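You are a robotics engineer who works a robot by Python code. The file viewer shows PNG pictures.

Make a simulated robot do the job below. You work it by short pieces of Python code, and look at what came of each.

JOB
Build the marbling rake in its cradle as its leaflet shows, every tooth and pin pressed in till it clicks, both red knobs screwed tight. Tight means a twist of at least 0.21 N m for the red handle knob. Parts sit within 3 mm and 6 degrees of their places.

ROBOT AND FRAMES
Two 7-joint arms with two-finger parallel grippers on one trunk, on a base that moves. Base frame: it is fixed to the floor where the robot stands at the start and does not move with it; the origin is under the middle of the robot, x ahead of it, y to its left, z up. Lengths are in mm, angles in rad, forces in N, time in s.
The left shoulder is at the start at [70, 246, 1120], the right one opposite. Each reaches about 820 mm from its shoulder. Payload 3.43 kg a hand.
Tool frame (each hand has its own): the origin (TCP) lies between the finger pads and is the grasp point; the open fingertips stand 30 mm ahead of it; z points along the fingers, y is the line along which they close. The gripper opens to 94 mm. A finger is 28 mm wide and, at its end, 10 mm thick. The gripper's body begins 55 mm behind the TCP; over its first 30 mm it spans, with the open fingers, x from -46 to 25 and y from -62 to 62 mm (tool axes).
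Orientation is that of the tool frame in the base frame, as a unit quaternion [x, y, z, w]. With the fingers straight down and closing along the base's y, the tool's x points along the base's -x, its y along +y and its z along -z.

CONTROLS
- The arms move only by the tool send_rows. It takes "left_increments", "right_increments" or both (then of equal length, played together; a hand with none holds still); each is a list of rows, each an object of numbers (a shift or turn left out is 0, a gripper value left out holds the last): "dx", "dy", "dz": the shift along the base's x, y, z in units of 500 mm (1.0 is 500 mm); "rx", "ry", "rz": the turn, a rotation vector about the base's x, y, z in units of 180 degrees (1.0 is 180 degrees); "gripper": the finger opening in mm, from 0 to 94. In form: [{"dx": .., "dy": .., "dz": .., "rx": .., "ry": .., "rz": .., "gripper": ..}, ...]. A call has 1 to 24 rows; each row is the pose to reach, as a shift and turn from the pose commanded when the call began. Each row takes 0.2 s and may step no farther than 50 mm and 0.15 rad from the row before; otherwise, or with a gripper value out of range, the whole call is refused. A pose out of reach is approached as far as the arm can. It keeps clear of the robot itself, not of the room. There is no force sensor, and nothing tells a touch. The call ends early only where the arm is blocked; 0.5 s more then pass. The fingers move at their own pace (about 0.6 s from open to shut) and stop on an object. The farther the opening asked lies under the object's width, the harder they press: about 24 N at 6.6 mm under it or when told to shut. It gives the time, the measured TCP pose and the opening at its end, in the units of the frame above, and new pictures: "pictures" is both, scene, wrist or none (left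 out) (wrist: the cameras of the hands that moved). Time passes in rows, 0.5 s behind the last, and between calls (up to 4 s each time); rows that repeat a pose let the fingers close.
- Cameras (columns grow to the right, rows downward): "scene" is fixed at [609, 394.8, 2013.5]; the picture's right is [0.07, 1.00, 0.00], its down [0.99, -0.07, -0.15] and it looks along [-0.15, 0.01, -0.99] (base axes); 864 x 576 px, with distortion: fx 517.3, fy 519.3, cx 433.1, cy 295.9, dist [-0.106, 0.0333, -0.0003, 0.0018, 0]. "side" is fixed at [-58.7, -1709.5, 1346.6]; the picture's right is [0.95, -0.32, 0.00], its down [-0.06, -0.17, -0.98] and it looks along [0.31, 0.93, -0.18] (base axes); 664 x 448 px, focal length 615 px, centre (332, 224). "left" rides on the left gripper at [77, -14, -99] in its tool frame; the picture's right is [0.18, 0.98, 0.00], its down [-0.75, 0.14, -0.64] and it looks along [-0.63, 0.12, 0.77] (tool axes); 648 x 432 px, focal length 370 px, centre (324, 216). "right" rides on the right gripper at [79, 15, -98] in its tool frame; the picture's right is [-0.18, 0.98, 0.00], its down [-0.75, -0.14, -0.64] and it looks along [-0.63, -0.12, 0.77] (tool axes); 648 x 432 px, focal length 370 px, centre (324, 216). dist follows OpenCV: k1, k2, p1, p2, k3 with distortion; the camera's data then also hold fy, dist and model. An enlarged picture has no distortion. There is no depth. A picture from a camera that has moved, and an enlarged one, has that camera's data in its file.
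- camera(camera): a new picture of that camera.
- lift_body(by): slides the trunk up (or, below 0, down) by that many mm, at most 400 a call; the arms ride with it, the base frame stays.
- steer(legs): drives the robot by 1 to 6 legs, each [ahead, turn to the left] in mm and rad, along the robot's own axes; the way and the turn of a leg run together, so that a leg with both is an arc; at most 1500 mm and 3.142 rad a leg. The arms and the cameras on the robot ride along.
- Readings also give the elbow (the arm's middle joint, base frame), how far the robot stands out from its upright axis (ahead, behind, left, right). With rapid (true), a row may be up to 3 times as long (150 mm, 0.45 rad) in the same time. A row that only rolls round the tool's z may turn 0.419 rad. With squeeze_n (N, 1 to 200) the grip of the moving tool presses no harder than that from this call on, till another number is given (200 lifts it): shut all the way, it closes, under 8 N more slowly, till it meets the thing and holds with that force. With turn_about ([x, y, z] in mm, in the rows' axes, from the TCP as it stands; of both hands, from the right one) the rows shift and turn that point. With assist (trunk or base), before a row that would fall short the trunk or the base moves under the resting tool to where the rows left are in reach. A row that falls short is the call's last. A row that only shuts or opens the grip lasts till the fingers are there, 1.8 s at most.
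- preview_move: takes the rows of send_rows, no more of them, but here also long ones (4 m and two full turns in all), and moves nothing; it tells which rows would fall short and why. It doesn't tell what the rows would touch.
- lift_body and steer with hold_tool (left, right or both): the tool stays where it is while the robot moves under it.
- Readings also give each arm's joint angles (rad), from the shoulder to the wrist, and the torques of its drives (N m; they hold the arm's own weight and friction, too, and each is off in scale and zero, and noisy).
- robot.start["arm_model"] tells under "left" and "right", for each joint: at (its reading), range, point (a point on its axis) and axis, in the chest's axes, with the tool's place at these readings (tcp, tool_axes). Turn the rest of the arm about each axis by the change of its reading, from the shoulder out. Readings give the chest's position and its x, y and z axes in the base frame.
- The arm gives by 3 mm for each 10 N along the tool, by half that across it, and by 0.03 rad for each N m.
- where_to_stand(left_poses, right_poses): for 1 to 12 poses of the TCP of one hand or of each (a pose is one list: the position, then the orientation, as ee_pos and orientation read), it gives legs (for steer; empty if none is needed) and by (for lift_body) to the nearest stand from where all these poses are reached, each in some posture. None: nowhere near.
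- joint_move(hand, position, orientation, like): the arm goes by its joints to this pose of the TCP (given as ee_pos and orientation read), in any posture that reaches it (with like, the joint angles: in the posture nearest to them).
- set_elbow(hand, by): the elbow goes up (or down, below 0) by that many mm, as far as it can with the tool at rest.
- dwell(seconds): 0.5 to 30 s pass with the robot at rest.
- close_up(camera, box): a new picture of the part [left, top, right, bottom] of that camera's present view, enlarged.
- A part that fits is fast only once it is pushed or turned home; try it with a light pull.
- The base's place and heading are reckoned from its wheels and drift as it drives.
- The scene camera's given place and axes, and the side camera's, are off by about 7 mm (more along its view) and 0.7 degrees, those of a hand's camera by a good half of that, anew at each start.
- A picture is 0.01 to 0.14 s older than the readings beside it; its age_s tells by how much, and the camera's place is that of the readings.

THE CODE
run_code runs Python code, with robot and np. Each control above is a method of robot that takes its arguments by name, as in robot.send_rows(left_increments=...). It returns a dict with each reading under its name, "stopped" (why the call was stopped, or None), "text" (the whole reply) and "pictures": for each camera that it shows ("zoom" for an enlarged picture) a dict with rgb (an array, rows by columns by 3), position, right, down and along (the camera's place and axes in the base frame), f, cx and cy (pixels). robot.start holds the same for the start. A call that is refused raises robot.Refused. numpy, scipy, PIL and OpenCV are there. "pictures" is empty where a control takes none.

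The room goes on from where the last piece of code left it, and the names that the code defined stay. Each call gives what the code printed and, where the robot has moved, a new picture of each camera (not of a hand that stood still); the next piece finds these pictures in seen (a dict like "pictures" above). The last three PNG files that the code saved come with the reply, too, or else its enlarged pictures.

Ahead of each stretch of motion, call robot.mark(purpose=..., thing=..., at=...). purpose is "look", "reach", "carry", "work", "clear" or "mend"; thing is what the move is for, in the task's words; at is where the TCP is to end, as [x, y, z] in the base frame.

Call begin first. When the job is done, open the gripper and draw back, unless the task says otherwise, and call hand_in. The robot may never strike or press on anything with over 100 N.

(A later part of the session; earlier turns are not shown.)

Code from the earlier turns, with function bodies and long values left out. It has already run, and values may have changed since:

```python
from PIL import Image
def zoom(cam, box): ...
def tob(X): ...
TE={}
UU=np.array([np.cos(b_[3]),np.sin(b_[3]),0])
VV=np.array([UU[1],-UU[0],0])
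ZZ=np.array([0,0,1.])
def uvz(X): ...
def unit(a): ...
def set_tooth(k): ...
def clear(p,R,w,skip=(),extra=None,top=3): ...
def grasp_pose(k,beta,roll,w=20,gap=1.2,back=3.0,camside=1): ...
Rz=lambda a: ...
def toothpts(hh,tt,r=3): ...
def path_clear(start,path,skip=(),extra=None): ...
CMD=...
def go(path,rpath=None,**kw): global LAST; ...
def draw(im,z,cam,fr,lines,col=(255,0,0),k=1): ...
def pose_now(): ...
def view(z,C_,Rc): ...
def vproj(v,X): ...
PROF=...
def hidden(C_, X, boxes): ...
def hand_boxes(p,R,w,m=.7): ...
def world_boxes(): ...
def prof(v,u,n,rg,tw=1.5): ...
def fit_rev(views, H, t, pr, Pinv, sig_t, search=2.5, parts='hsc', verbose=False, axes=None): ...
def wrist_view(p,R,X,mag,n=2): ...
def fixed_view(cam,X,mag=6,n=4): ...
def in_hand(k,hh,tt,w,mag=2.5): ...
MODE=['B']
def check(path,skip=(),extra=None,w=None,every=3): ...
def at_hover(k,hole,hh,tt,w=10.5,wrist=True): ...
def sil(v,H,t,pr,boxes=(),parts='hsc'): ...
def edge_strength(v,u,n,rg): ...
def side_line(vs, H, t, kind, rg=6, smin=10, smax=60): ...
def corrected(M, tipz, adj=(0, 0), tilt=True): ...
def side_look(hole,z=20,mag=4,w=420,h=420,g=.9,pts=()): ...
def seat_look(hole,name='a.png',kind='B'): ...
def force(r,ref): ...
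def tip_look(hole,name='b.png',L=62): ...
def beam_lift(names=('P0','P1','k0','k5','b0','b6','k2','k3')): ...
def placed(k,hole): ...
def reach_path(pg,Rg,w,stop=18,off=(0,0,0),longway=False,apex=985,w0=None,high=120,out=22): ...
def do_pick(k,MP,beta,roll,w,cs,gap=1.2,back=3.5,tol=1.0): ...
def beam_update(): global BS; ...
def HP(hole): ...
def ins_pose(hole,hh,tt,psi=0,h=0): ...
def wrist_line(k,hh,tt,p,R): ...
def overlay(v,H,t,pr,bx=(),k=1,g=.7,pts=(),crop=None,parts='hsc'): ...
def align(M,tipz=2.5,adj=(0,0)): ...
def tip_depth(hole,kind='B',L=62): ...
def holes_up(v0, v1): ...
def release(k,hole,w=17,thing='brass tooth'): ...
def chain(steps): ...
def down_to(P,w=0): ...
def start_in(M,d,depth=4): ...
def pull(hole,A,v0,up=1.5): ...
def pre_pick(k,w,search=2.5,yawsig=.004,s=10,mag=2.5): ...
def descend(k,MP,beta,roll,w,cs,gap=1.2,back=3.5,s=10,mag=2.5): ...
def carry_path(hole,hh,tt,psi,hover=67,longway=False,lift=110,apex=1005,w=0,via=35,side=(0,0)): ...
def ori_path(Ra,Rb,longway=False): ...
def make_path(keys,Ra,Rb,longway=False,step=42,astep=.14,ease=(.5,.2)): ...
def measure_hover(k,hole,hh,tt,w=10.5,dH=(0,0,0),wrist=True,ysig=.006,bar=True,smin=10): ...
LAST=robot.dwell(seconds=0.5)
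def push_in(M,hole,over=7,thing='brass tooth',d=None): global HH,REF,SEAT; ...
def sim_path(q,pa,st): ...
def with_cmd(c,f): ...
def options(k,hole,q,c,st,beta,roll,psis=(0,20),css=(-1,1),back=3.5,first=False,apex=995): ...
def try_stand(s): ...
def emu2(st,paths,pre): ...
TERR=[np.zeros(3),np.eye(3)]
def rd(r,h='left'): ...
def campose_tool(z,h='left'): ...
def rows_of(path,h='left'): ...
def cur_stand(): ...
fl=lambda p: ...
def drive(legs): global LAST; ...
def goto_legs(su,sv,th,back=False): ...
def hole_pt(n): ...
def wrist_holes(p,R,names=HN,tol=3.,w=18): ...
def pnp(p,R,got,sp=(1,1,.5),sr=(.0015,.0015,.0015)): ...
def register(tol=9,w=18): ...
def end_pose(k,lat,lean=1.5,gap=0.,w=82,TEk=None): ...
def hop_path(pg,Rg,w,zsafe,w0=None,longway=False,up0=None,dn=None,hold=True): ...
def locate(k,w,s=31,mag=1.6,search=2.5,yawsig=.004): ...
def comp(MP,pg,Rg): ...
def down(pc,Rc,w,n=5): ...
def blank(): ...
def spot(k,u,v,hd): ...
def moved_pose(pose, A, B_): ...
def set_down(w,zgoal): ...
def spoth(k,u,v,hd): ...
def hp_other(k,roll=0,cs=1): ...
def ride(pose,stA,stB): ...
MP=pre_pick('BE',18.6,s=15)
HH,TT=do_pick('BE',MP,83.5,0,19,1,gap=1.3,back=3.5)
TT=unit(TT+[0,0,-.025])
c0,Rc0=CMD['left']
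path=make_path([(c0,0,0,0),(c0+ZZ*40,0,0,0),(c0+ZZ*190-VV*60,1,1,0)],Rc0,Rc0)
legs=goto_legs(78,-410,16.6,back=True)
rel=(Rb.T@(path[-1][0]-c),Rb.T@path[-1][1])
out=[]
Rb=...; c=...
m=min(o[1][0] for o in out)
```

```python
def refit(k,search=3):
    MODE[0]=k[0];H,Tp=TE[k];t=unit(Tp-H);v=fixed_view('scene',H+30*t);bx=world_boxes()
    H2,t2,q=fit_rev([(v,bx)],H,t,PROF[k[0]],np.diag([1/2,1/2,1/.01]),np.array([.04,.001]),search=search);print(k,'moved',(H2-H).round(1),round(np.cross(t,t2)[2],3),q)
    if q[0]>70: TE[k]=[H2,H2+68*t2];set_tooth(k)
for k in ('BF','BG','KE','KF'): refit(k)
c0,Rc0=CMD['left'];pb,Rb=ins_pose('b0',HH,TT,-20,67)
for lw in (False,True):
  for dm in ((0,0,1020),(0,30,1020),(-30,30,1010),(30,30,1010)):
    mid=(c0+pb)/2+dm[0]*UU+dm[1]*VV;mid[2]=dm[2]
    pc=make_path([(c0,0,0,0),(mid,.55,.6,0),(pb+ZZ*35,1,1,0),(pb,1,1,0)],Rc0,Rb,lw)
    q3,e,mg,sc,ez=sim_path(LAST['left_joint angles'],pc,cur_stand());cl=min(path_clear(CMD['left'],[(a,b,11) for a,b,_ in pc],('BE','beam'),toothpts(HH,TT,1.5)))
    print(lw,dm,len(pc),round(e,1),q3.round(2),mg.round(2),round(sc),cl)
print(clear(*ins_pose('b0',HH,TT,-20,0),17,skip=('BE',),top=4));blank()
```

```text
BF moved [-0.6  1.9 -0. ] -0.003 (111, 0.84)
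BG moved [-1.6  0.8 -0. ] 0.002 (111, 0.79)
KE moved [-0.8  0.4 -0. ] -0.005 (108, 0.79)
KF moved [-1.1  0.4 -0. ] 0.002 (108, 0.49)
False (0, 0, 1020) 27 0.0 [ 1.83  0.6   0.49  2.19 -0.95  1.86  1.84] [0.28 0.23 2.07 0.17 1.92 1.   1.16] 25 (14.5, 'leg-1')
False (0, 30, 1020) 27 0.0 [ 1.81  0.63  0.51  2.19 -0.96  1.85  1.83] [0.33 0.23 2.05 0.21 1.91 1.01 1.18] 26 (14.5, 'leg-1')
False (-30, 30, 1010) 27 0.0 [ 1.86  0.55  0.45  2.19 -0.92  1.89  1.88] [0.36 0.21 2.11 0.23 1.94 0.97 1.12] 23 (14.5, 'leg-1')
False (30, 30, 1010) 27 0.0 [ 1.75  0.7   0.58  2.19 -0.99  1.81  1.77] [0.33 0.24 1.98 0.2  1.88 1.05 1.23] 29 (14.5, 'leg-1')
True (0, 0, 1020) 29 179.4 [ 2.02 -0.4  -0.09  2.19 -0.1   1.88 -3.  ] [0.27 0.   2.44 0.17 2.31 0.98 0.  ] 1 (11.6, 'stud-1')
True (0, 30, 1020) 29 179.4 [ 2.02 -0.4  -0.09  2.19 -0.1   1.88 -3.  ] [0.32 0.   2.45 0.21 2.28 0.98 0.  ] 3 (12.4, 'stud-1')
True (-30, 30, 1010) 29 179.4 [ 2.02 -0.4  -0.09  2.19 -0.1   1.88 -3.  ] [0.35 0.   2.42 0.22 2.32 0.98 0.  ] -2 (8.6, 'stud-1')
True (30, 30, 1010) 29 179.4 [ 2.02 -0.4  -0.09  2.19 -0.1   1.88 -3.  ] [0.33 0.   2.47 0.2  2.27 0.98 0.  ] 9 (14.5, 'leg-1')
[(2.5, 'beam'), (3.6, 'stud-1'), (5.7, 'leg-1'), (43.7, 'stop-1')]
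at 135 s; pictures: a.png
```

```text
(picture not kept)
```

```python
for psi in (-20,-23,-26): print(psi,clear(*ins_pose('b0',HH,TT,psi,0),16,skip=('BE',),top=4))
pb,Rb=ins_pose('b0',HH,TT,-23,67);mid=(c0+pb)/2+20*UU+25*VV;mid[2]=1012
path=make_path([(c0,0,0,0),(mid,.55,.6,0),(pb+ZZ*35,1,1,0),(pb,1,1,0)],Rc0,Rb,False);path+=[path[-1]]
s=check(path,skip=('BE','beam'),extra=toothpts(HH,TT,1.5),w=11)
if 'every row' in s:
    go(path);M=measure_hover('BE','b0',HH,TT,wrist=False,ysig=.015)
```

```text
-20 [(2.5, 'beam'), (4.1, 'stud-1'), (5.7, 'leg-1'), (44.1, 'stop-1')]
-23 [(2.5, 'beam'), (4.2, 'stud-1'), (5.7, 'leg-1'), (44.2, 'stop-1')]
-26 [(2.5, 'beam'), (4.3, 'stud-1'), (5.7, 'leg-1'), (44.4, 'stop-1')]
28 rows; clear: stud-1:93 stud-1:92 stud-1:92 stud-1:92 stud-1:92 stud-1:94 stud-1:95 stud-1:94 stud-1:92 stud-1:91 stud-1:90 stud-1:90 stud-1:90 stud-1:90 stud-1:90 BA:84 BA:77 BA:72 BA:70 BA:70 BA:73 stud-1:62 stud-1:48 stud-1:35 stud-1:24 leg-1:20 leg-1:14 leg-1:14
  sim err 0.0 min margin [0.33 0.24 1.93 0.19 1.83 1.18 1.23] end [ 1.7   0.81  0.64  2.2  -1.03  1.68  1.77] [ 204.74 -147.58 1204.38]
   every row is in reach
t 141.8 stop None | uvz [-109.7  -14.3  958.8] read-cmd [-4.66  0.38  1.45] [ 4.  5. -3.] w 10.6 
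  q [1.686, 0.831, 0.653, 2.21, -1.038, 1.669, 1.752] tau [13.55, -1.59, 4.97, 1.33, -0.7, 0.11, 0.08] elbow [ 213. -152. 1201.] chest [-1.0, 0.9, 1200.7]
bar shift [-0.46 -0.54 -0.02] n 11 res 0.11
readings: tip-hole [ 2.04 -4.42  5.82] pose-cmd [-4.4   0.43  0.93] [ 4.7  4.2 -4.1]
side line -0.46 0.006 0.76 | head-hole [ 1.1  -4.   74.11] tip-hole [ 1.82 -4.13  6.11] tilt mrad [11. -2.] vs readings [-0.56  0.24  0.28] (91, 0.77)
at 142 s; pictures: scene, left, side, a.png
```

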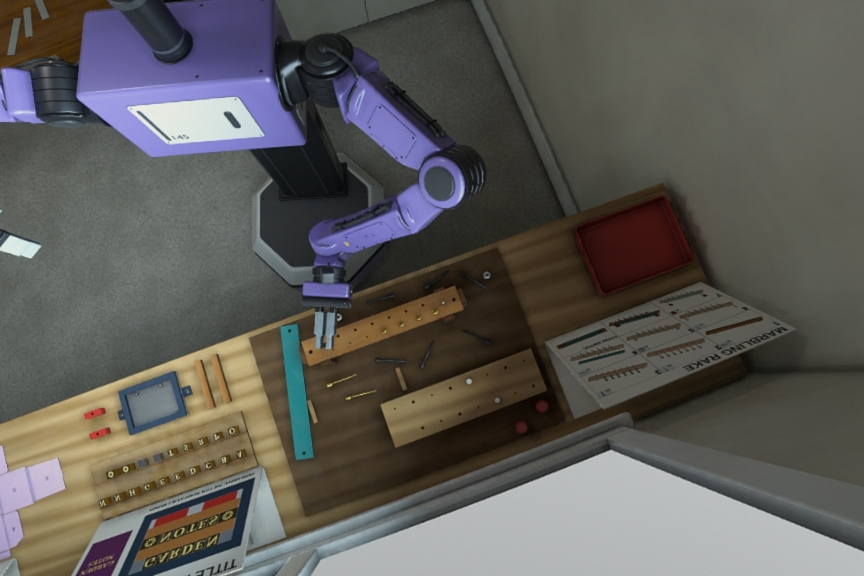

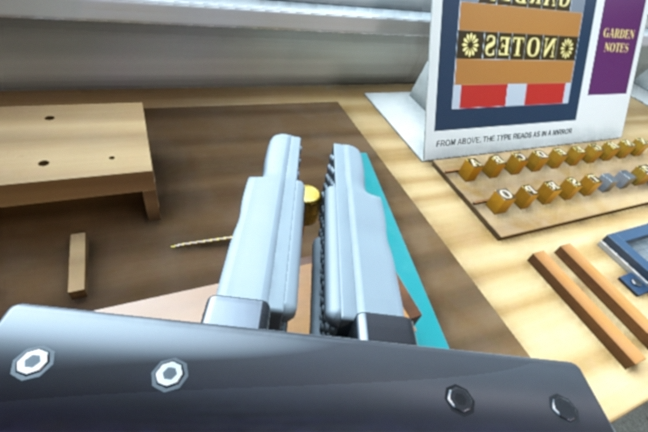

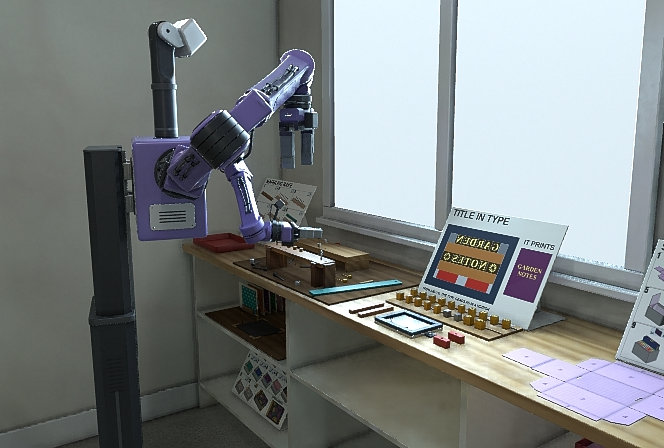

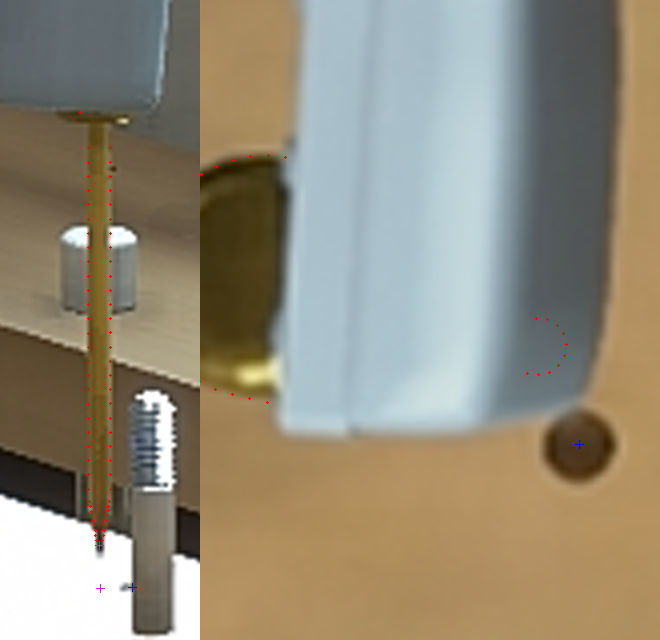

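```python
HH,TT=align(M,2.5);M=measure_hover('BE','b0',HH,TT,wrist=False,ysig=.015,bar=False)
```

```text
shift [-0.96  3.97 -3.75]
t 142.6 stop None | uvz [-111.46   -9.51  953.6 ] read-cmd [-3.64 -0.15 -0.  ] [ 4.  3. -5.] w 10.6 
  q [1.67, 0.817, 0.656, 2.18, -1.049, 1.669, 1.773] tau [13.74, -0.97, 4.92, 1.71, -0.84, 0.22, 0.05] elbow [ 208. -151. 1198.] chest [-1.1, 0.9, 1200.7]
readings: tip-hole [-0.55  1.07  2.42] pose-cmd [-3.43  0.14  0.79] [ 5.8  1.6 -4.4]
side line 0.13 0.012 0.62 | head-hole [-0.69  0.41 69.45] tip-hole [-0.51  0.24  1.46] tilt mrad [ 3. -2.] vs readings [-0.12 -0.47 -0.96] (55, 0.69)
at 143 s; pictures: scene, left, side, a.png
```

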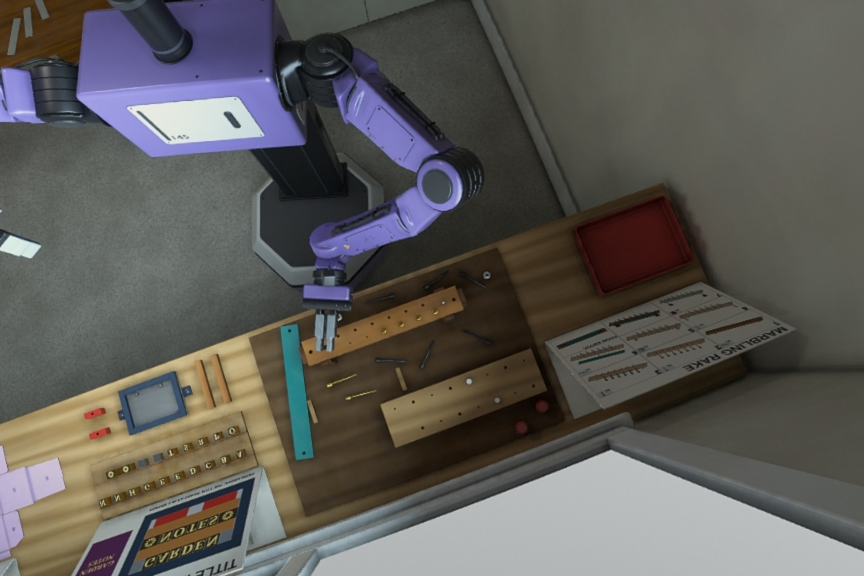

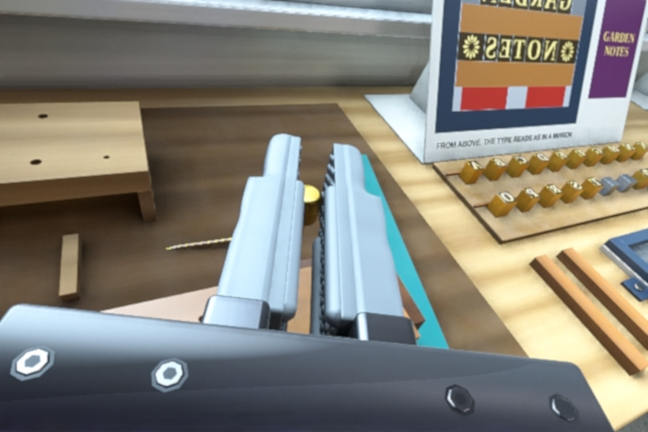

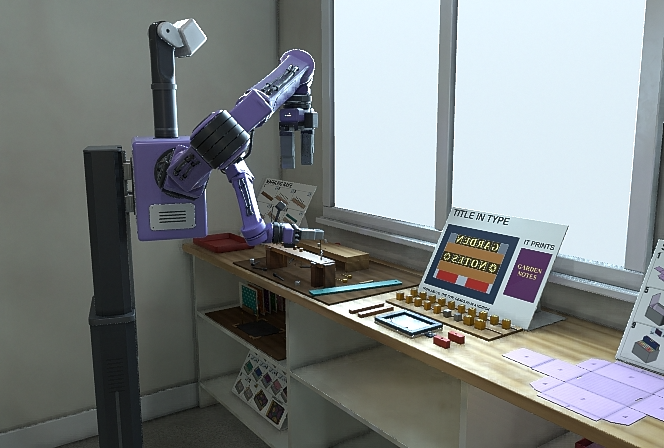

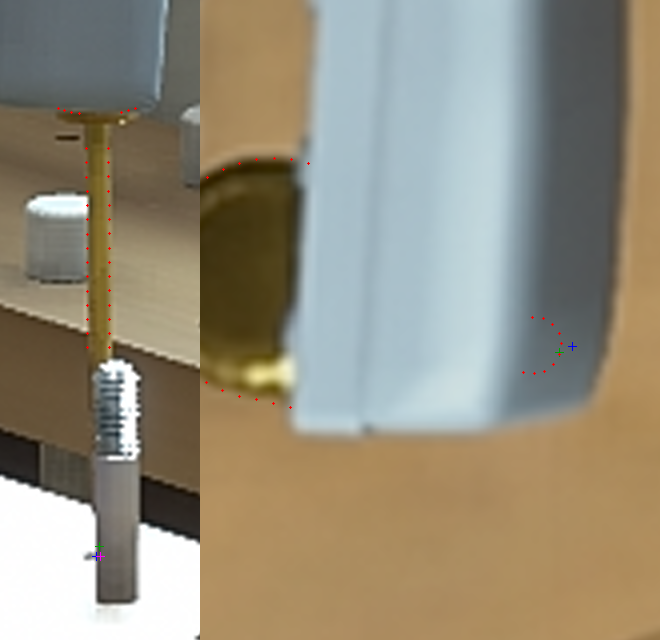

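```python
REF0=LAST;robot.mark(purpose='work',thing='brass tooth',at=fl(CMD['left'][0]-ZZ*63))
M0=M;start_in(M,(0.35,-0.35),depth=5)
print('F',force(LAST,REF0))
M=measure_hover('BE','b0',M0['hh'],M0['tt'],wrist=False,ysig=.015,bar=False)
print(M0['hh'],M['hh'],M0['tt'],M['tt'])
```

```text
t 143.7 stop None | uvz [-112.89   -9.62  951.2 ] read-cmd [-2.91 -1.79  4.05] [  3. -15.  -8.] w 10.7 
  q [1.651, 0.803, 0.658, 2.164, -1.077, 1.688, 1.777] tau [6.68, -1.88, 0.75, 1.29, 1.24, -0.39, 0.12] elbow [ 206. -149. 1193.] chest [-3.8, 0.2, 1200.1]
F [ 2.1 -2.1 14.1]
readings: tip-hole [-3.27  0.73 -0.78] pose-cmd [-3.11 -2.36  4.6 ] [  3.8 -15.4  -7.5]
side line 0.84 0.026 0.57 | head-hole [-2.18 -0.95 68.11] tip-hole [-2.16 -1.06  0.11] tilt mrad [ 0. -2.] vs readings [ 0.79 -0.78  0.89] (48, 0.56)
[-11.79   0.71  24.42] [-10.97   0.29  23.33] [-1.   -0.    0.08] [-1.   -0.    0.07]
at 144 s; pictures: scene, side, a.png
```

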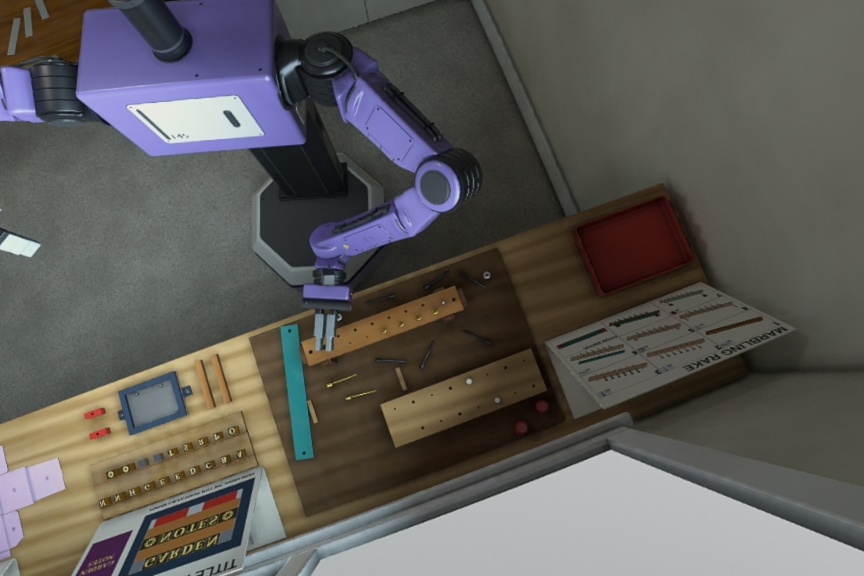

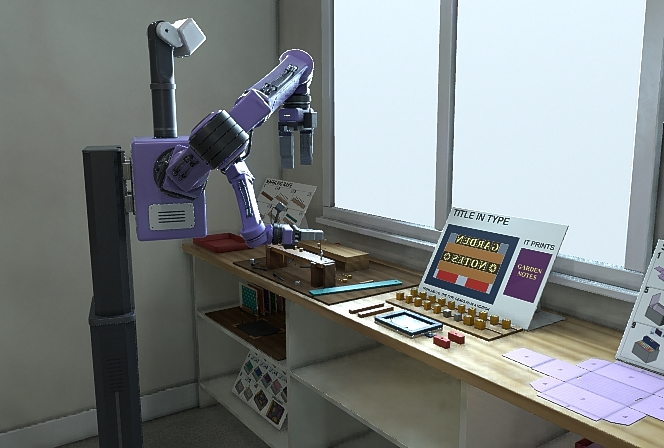

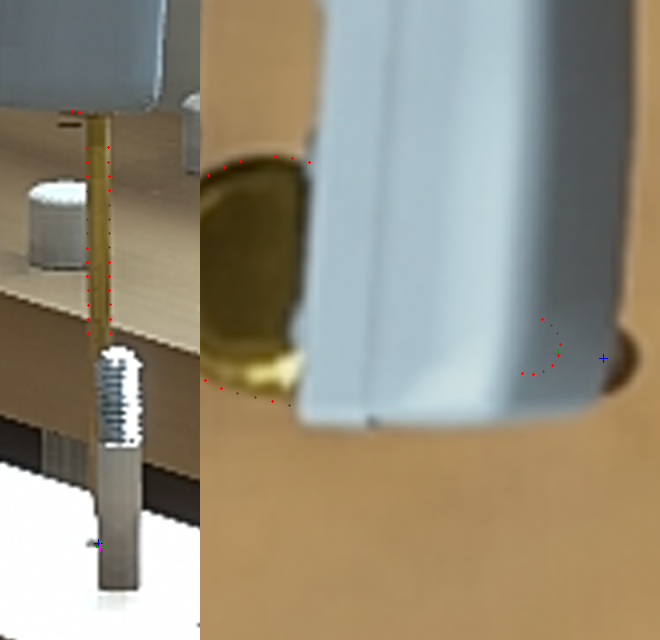

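```python
robot.mark(purpose='mend',thing='brass tooth',at=fl(CMD['left'][0]+ZZ*7))
c0,Rc=CMD['left'];c1=c0+ZZ*6.5
go([(c0+ZZ*4,Rc,0),(c1,Rc,0),(c1+UU*1.0,Rc,0),(c1+UU*1.0,Rc,0),(c1+UU*1.0,Rc,0)])
print('F',force(LAST,REF0))
HH=(M0['hh']+[1.3,0,0])*[1,0,1];TT=M0['tt']
M=measure_hover('BE','b0',HH,TT,wrist=False,ysig=.015,bar=True)
print(M['hh'],M['tt'])
Image.fromarray(overlay(M['vt'],M['H'],M['t'],PROF['B'],[],6,.8,[(M['Hc'],(0,0,255))],(M['H']+20*M['t'],700,640))).save('b.png')
```

```text
t 144.8 stop None | uvz [-110.56   -9.03  953.2 ] read-cmd [-2.71 -0.35 -0.45] [ 4.  3. -8.] w 10.6 
  q [1.672, 0.82, 0.653, 2.182, -1.051, 1.665, 1.778] tau [14.86, -0.33, 5.11, 1.46, -0.71, 0.06, 0.06] elbow [ 213. -151. 1199.] chest [-1.8, 1.1, 1201.0]
F [ 1.  -1.6  0.7]
bar shift [-0.45 -0.55 -0.01] n 9 res 0.09
readings: tip-hole [0.46 1.08 1.42] pose-cmd [-2.35 -0.47 -0.58] [ 5.2  2.  -6.5]
side line 0.82 0.018 0.72 | head-hole [ 0.64  0.32 69.4 ] tip-hole [ 1.01 -0.51  1.4 ] tilt mrad [  6. -12.] vs readings [ 0.31 -0.97 -0.02] (50, 0.71)
[-10.6    0.1   23.42] [-1.   -0.    0.07]
at 145 s; pictures: scene, left, side, a.png, b.png
```

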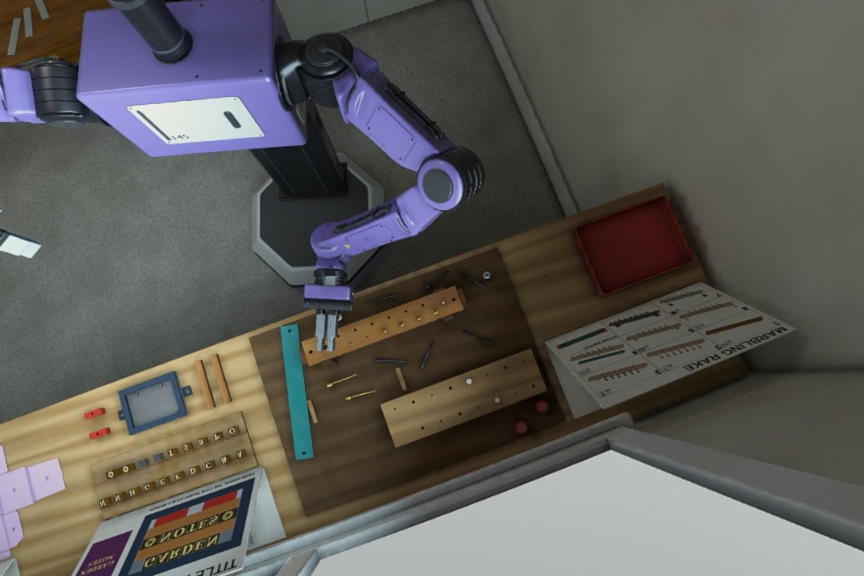

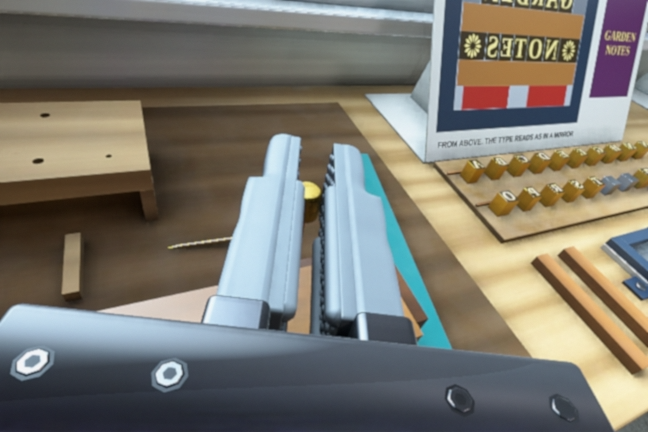

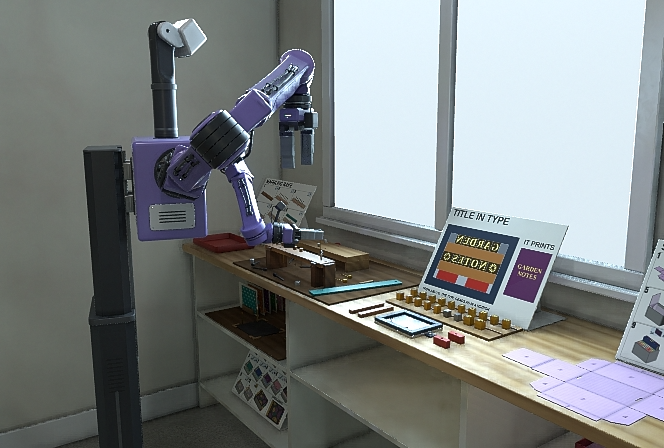

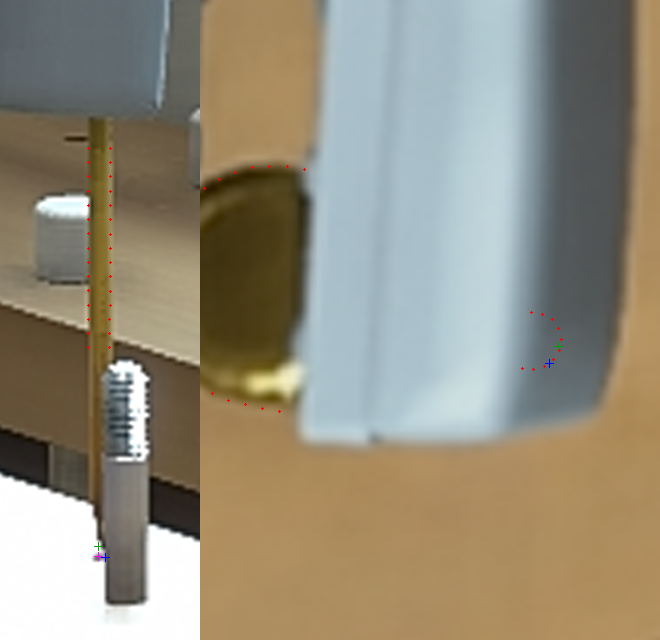

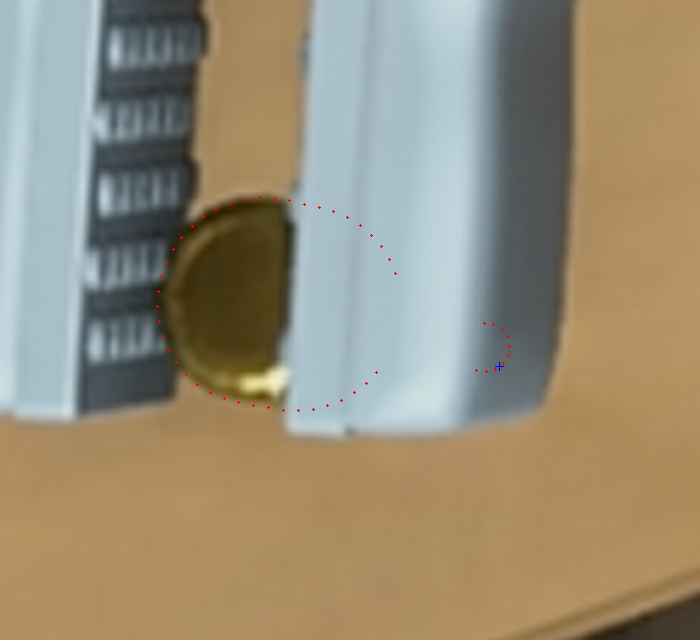

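```python
REF0=LAST;robot.mark(purpose='work',thing='brass tooth',at=fl(CMD['left'][0]-ZZ*63))
M0=M;start_in(M,(0.0,0.2),depth=3)
print('F',force(LAST,REF0))
M=measure_hover('BE','b0',M0['hh'],M0['tt'],wrist=False,ysig=.015,bar=False)
print(M0['hh'],M['hh'],M0['tt'],M['tt'])
```

```text
t 145.9 stop None | uvz [-109.29   -8.75  946.8 ] read-cmd [-3.    0.9  -2.44] [ 3.  2. -6.] w 10.6 
  q [1.656, 0.813, 0.649, 2.168, -1.066, 1.672, 1.785] tau [13.75, -1.33, 4.79, 1.27, -0.6, 0.23, 0.02] elbow [ 208. -150. 1196.] chest [-1.8, 1.0, 1201.1]
F [-0.5  0.1  0.6]
readings: tip-hole [ 2.24 -0.66 -4.72] pose-cmd [-3.07  0.74 -2.31] [ 3.6  1.6 -6.8]
side line 0.09 -0.004 0.79 | head-hole [ 1.68 -0.03 63.25] tip-hole [ 1.78 -0.51 -4.74] tilt mrad [ 1. -7.] vs readings [-0.3  -0.21 -0.02] (45, 0.6)
[-10.6    0.1   23.42] [-10.62   0.45  23.35] [-1.   -0.    0.07] [-1.   -0.    0.08]
at 146 s; pictures: scene, left, side, a.png
```

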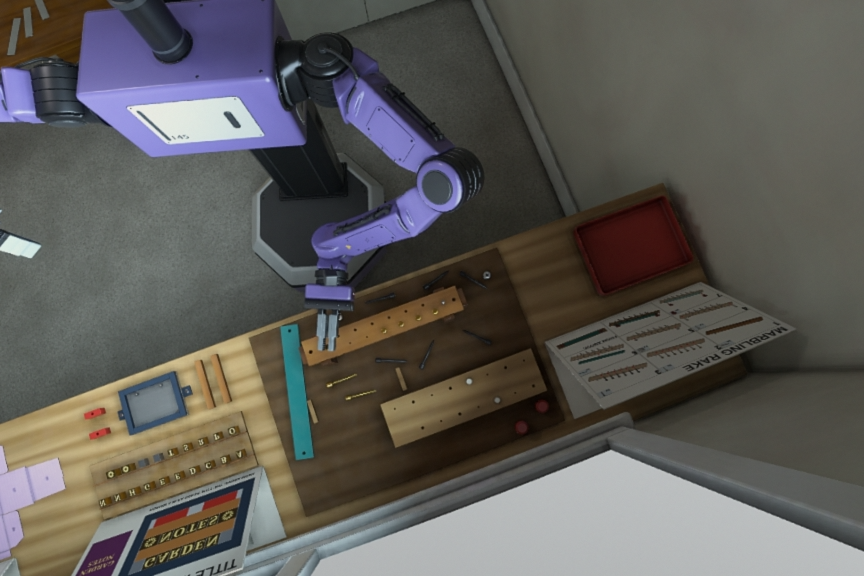

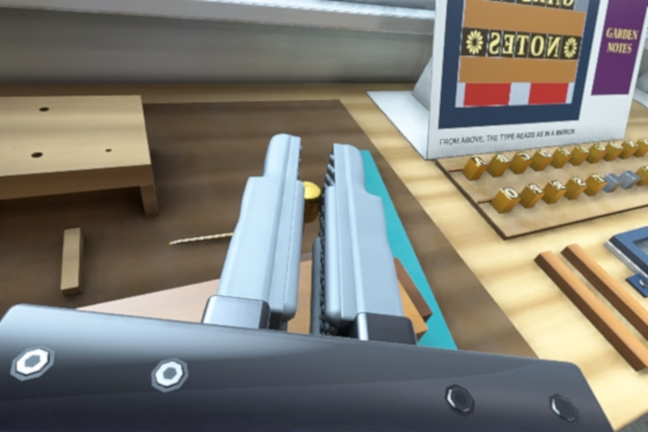

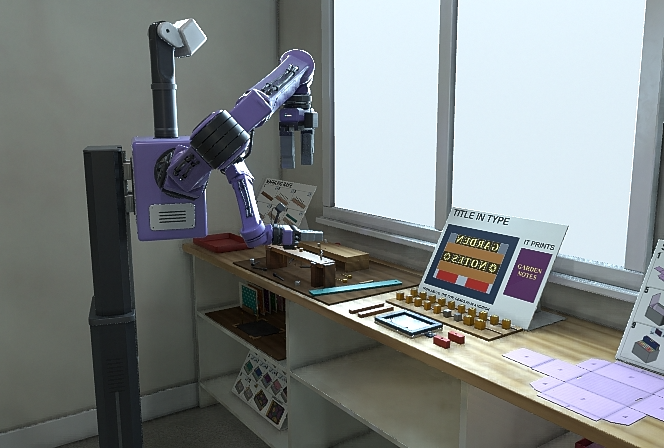

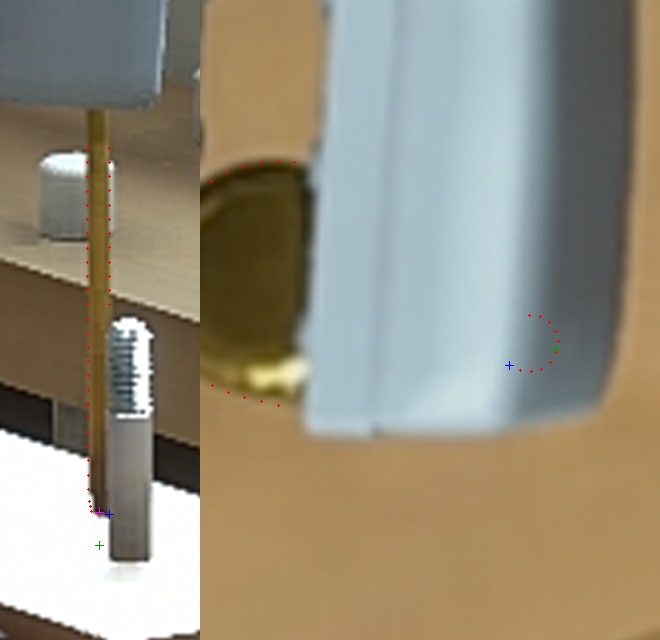

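```python
M['H']=M['H']-UU*.9
A,v0=push_in(M,'b0',over=7.5,thing='brass tooth');Image.fromarray(A).save('a.png')
```

```text
t 147.8 stop None | uvz [-111.55   -8.18  887.4 ] read-cmd [-2.01 -0.52  2.91] [  1. -13.  -5.] w 10.7 
  q [1.487, 0.698, 0.649, 1.981, -1.168, 1.747, 1.859] tau [7.79, -0.02, 0.8, 1.27, 1.24, -0.48, 0.05] elbow [ 178. -142. 1159.] chest [-3.1, 0.4, 1200.9]
F [ 0.2 -0.7 12.6] head underside by readings [-0.28  0.09 -1.69]
at 148 s; pictures: scene, left, side, a.png
```

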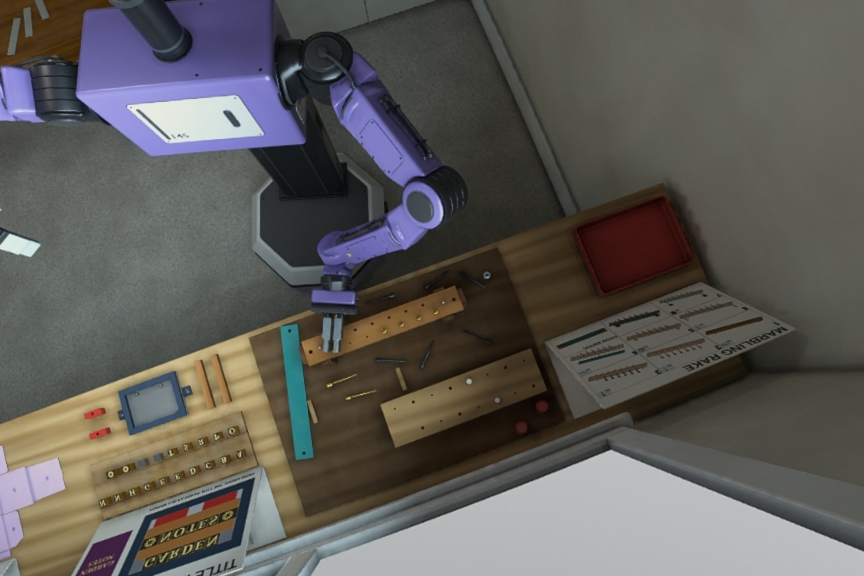

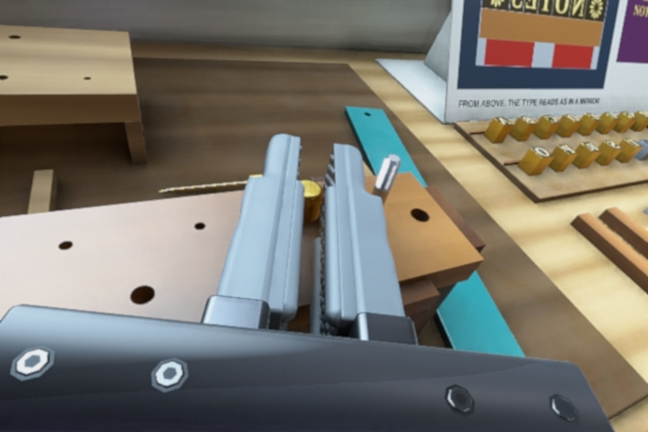

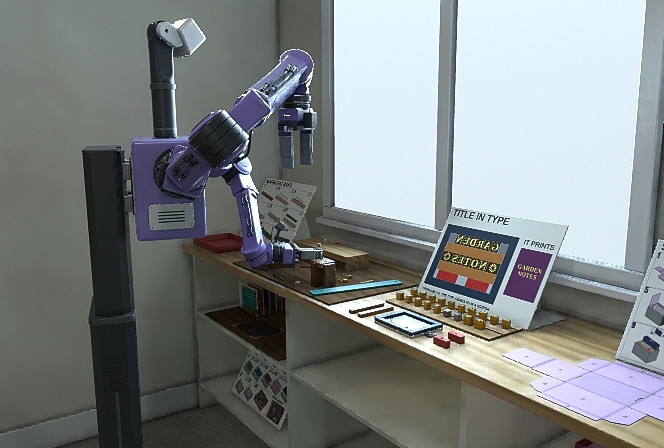

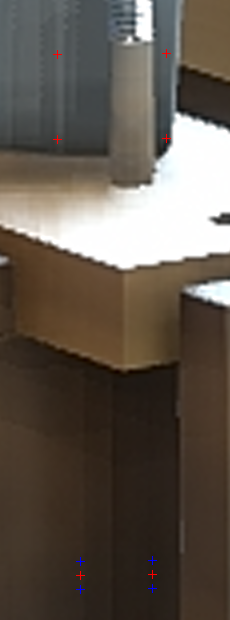

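```python
p,R=pose_now();print(clear(p,R,10.7,skip=('BE',),top=4))
def wrist_head(k,H,p,R,w=11):
    MODE[0]=k[0];v=wrist_view(p,R,H,3);return v
z0=zoom('left',[250,130,450,263]);
pull('b0',A,v0,up=1.2)
z1=zoom('left',[250,130,450,263])
Image.fromarray(np.vstack([z0['rgb'],z1['rgb']])).save('b.png')
p,R=pose_now();print('head underside by readings',uvz(p+R@M['hh'])-uvz(M['Hc'])-[0,0,6])
```

```text
[(0.3, 'beam'), (3.6, 'leg-1'), (7.1, 'stud-1'), (46.2, 'stop-1')]
t 148.8 stop None | uvz [-109.23   -8.94  890.9 ] read-cmd [-3.4   1.48 -2.29] [ 3.  3. -6.] w 10.6 
  q [1.506, 0.712, 0.646, 2.005, -1.145, 1.73, 1.855] tau [16.21, 0.9, 5.16, 1.52, -0.92, 0.44, -0.03] elbow [ 184. -140. 1162.] chest [-1.9, 1.1, 1200.6]
F [-2.   1.3 -3.8] bar rose {'P0': 2.74}
head underside by readings [1.36 0.36 1.61]
at 149 s; pictures: scene, side, a.png, b.png
```

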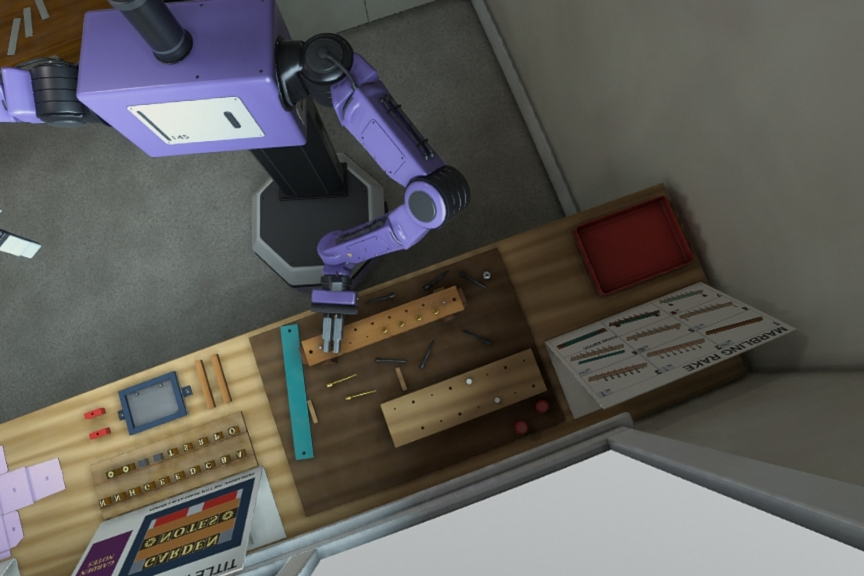

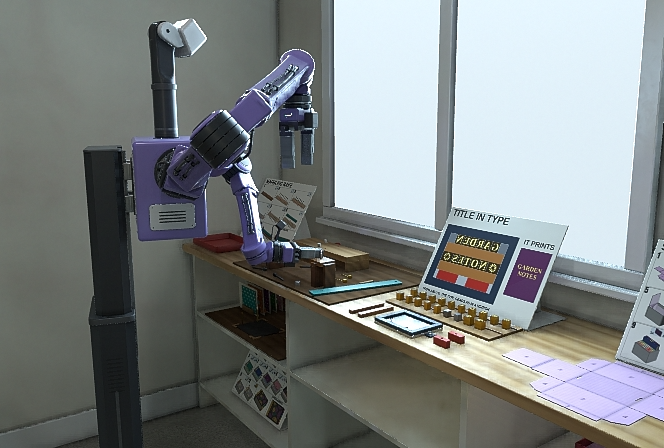

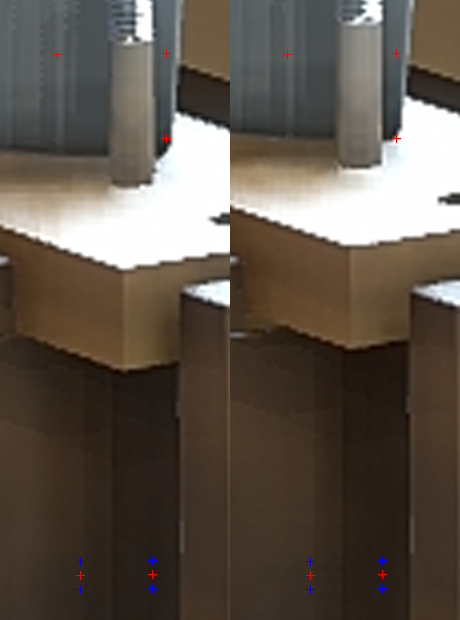

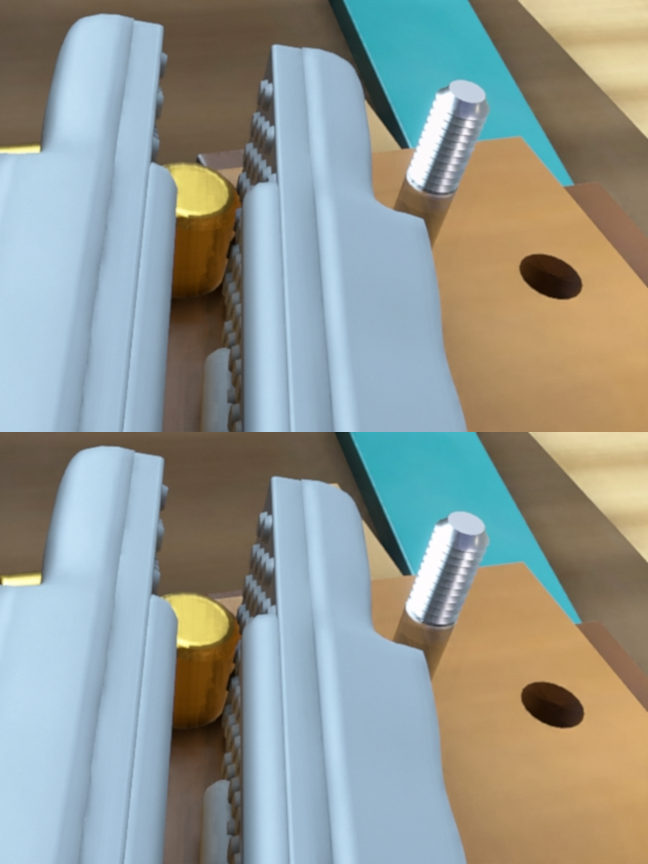

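```python
release('BE','b0',w=16)
G=grasp_pose('BF',83.5,0,18,1.2,3.5,1);print(G[2],clear(G[0],G[1],18,skip=('BF','mat','table')))
path=reach_path(G[0],G[1],18,stop=18,w0=16,out=36)
s=check(path,skip=('mat','table'));blank()
```

```text
t 149.9 stop None | uvz [-110.1    -8.15  889.4 ] read-cmd [-2.4   0.88 -0.59] [-3. -0. -6.] w 15.4 
  q [1.497, 0.705, 0.648, 1.993, -1.148, 1.733, 1.864] tau [15.03, 0.76, 4.28, 1.67, -0.48, 0.07, 0.09] elbow [ 178. -139. 1163.] chest [-2.0, 1.1, 1200.7]
[-12.     0.    25.51] [(16.0, 'BG'), (36.0, 'leg-1'), (42.4, 'beam')]
21 rows; clear: BE:2 stud-1:7 stud-1:22 stud-1:26 stud-1:31 stud-1:36 stud-1:42 stud-1:47 stud-1:52 stud-1:58 stud-1:63 stud-1:68 stud-1:74 leg-1:77 leg-1:78 leg-1:70 leg-1:62 BF:34 BF:17 BF:10 BF:10
  sim err 0.0 min margin [0.7  0.55 1.82 0.28 0.97 1.15 1.17] end [ 1.57  0.16  0.75  0.74  1.86  1.25 -1.31] [  18.36 -126.32 1177.39]
   every row is in reach
at 150 s; pictures: scene, left, side, a.png
```

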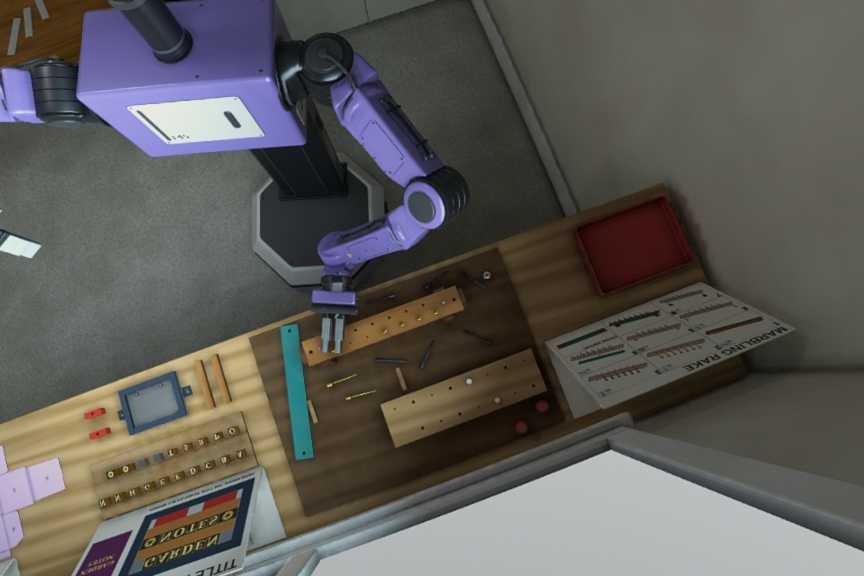

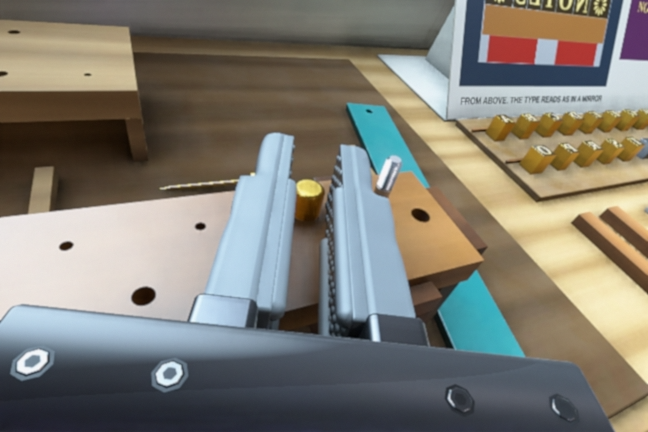

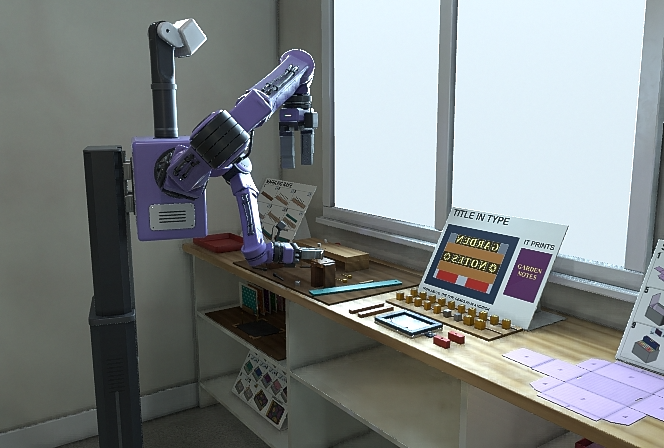

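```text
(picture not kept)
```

```python
robot.mark(purpose='reach',thing='brass tooth',at=fl(G[0]))
go(path);MP=pre_pick('BF',17.6,s=15)
Image.fromarray(tip_depth('b0')[0]).save('b.png')
```

```text
t 154.5 stop None | uvz [-147.28  115.68  834.7 ] read-cmd [-3.69  1.37 -1.98] [-0. -0. -0.] w 17.7 
  q [1.58, 0.169, 0.737, 0.782, 1.869, 1.236, -1.29] tau [24.94, 0.21, 3.23, -2.98, -0.09, -0.1, 0.09] elbow [  21. -127. 1180.] chest [-2.0, 1.1, 1200.7]
pose-cmd [-3.78  0.99 -1.66] [-0.7  3.4 -1.4] tooth shift [ 1.03  0.29 -0.  ] yaw mrad -0.3 (25, 0.62)
at 155 s; pictures: scene, left, side, a.png, b.png
```

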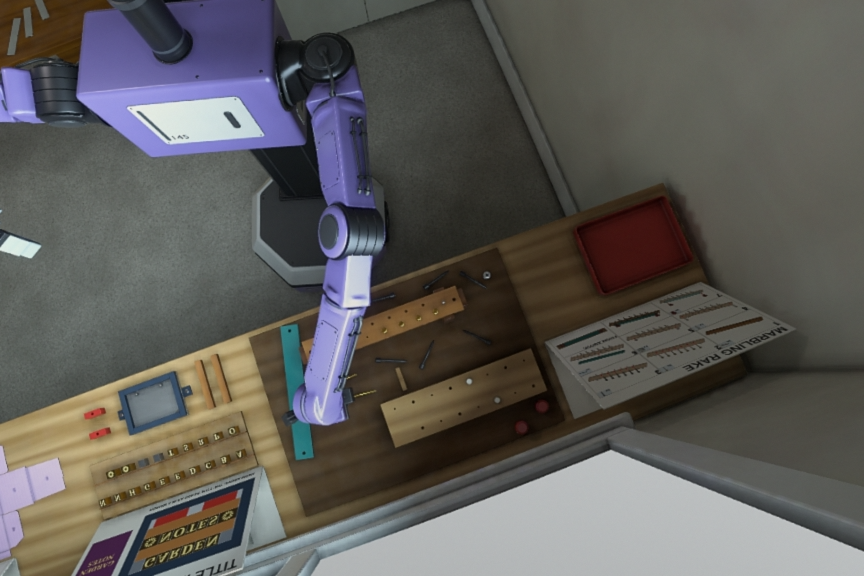

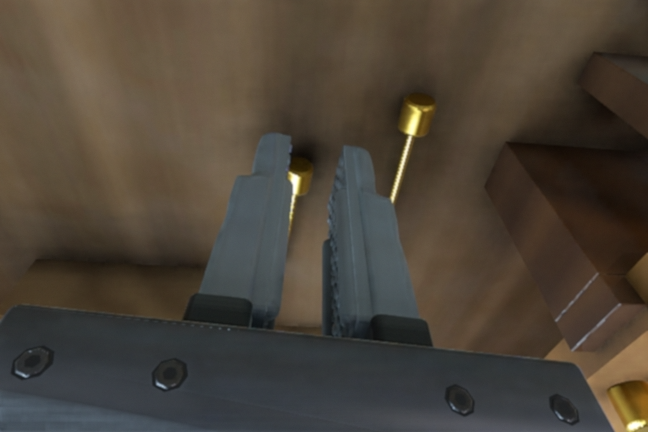

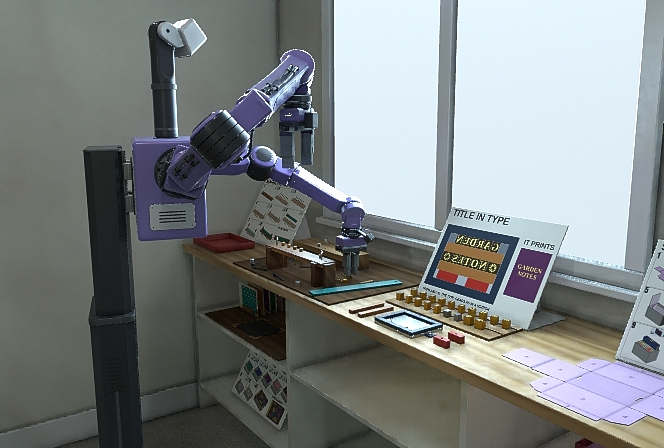

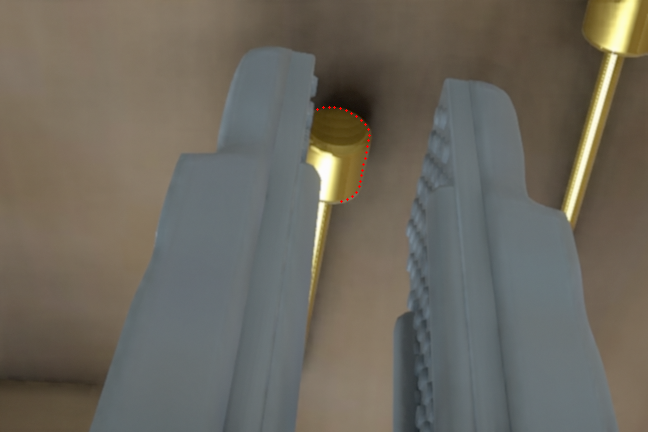

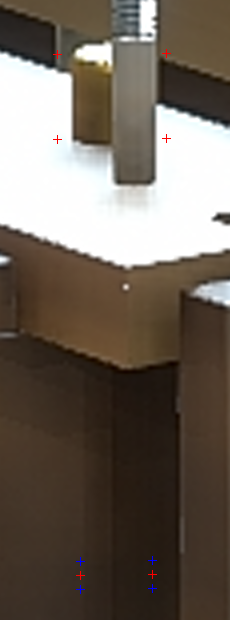

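```python
HH,TT=do_pick('BF',MP,83.5,0,18,1,gap=1.3,back=3.5)
TT=unit(TT+[0,0,-.025]);print(HH,TT)
path=carry_path('b1',HH,TT,0,hover=67)
s=check(path,skip=('BF','mat','table'),extra=toothpts(HH,TT,1.5),w=11);blank()
```

```text
t 155.7 stop None | uvz [-149.47  120.14  818.9 ] read-cmd [-3.49  0.69 -1.55] [-1.  3. -1.] w 17.7 
  q [1.506, 0.126, 0.747, 0.656, 1.876, 1.253, -1.342] tau [23.03, -1.02, 2.71, -3.11, 0.02, -0.14, 0.06] elbow [  14. -129. 1161.] chest [-2.0, 1.0, 1200.7]
head in tool [-12.54   0.35  25.47] wanted [-11.98  -0.    25.61] (56, 0.52)
t 156.3 stop None | uvz [-149.56  120.11  818.8 ] read-cmd [-3.49  0.59 -1.65] [-1.  3. -1.] w 10.7 
  q [1.506, 0.126, 0.747, 0.658, 1.876, 1.251, -1.34] tau [23.63, -0.86, 2.75, -3.25, -0.02, -0.02, 0.05] elbow [  14. -129. 1161.] chest [-2.0, 1.0, 1200.6]
[-12.54   0.    25.47] [-1.    0.    0.09]
22 rows; clear: BG:25 rack:29 rack:43 rack:68 leg-1:74 leg-1:75 beam:72 beam:68 beam:65 beam:62 beam:60 beam:57 beam:55 beam:52 beam:48 beam:44 beam:40 beam:36 beam:29 beam:13 beam:5 beam:5
  sim err 0.0 min margin [0.63 0.43 1.81 0.26 1.   0.71 0.8 ] end [ 2.    0.04  0.31  2.17 -0.34  2.15  2.18] [   1.29 -146.36 1296.56]
   every row is in reach
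at 156 s; pictures: scene, left, side, a.png
```

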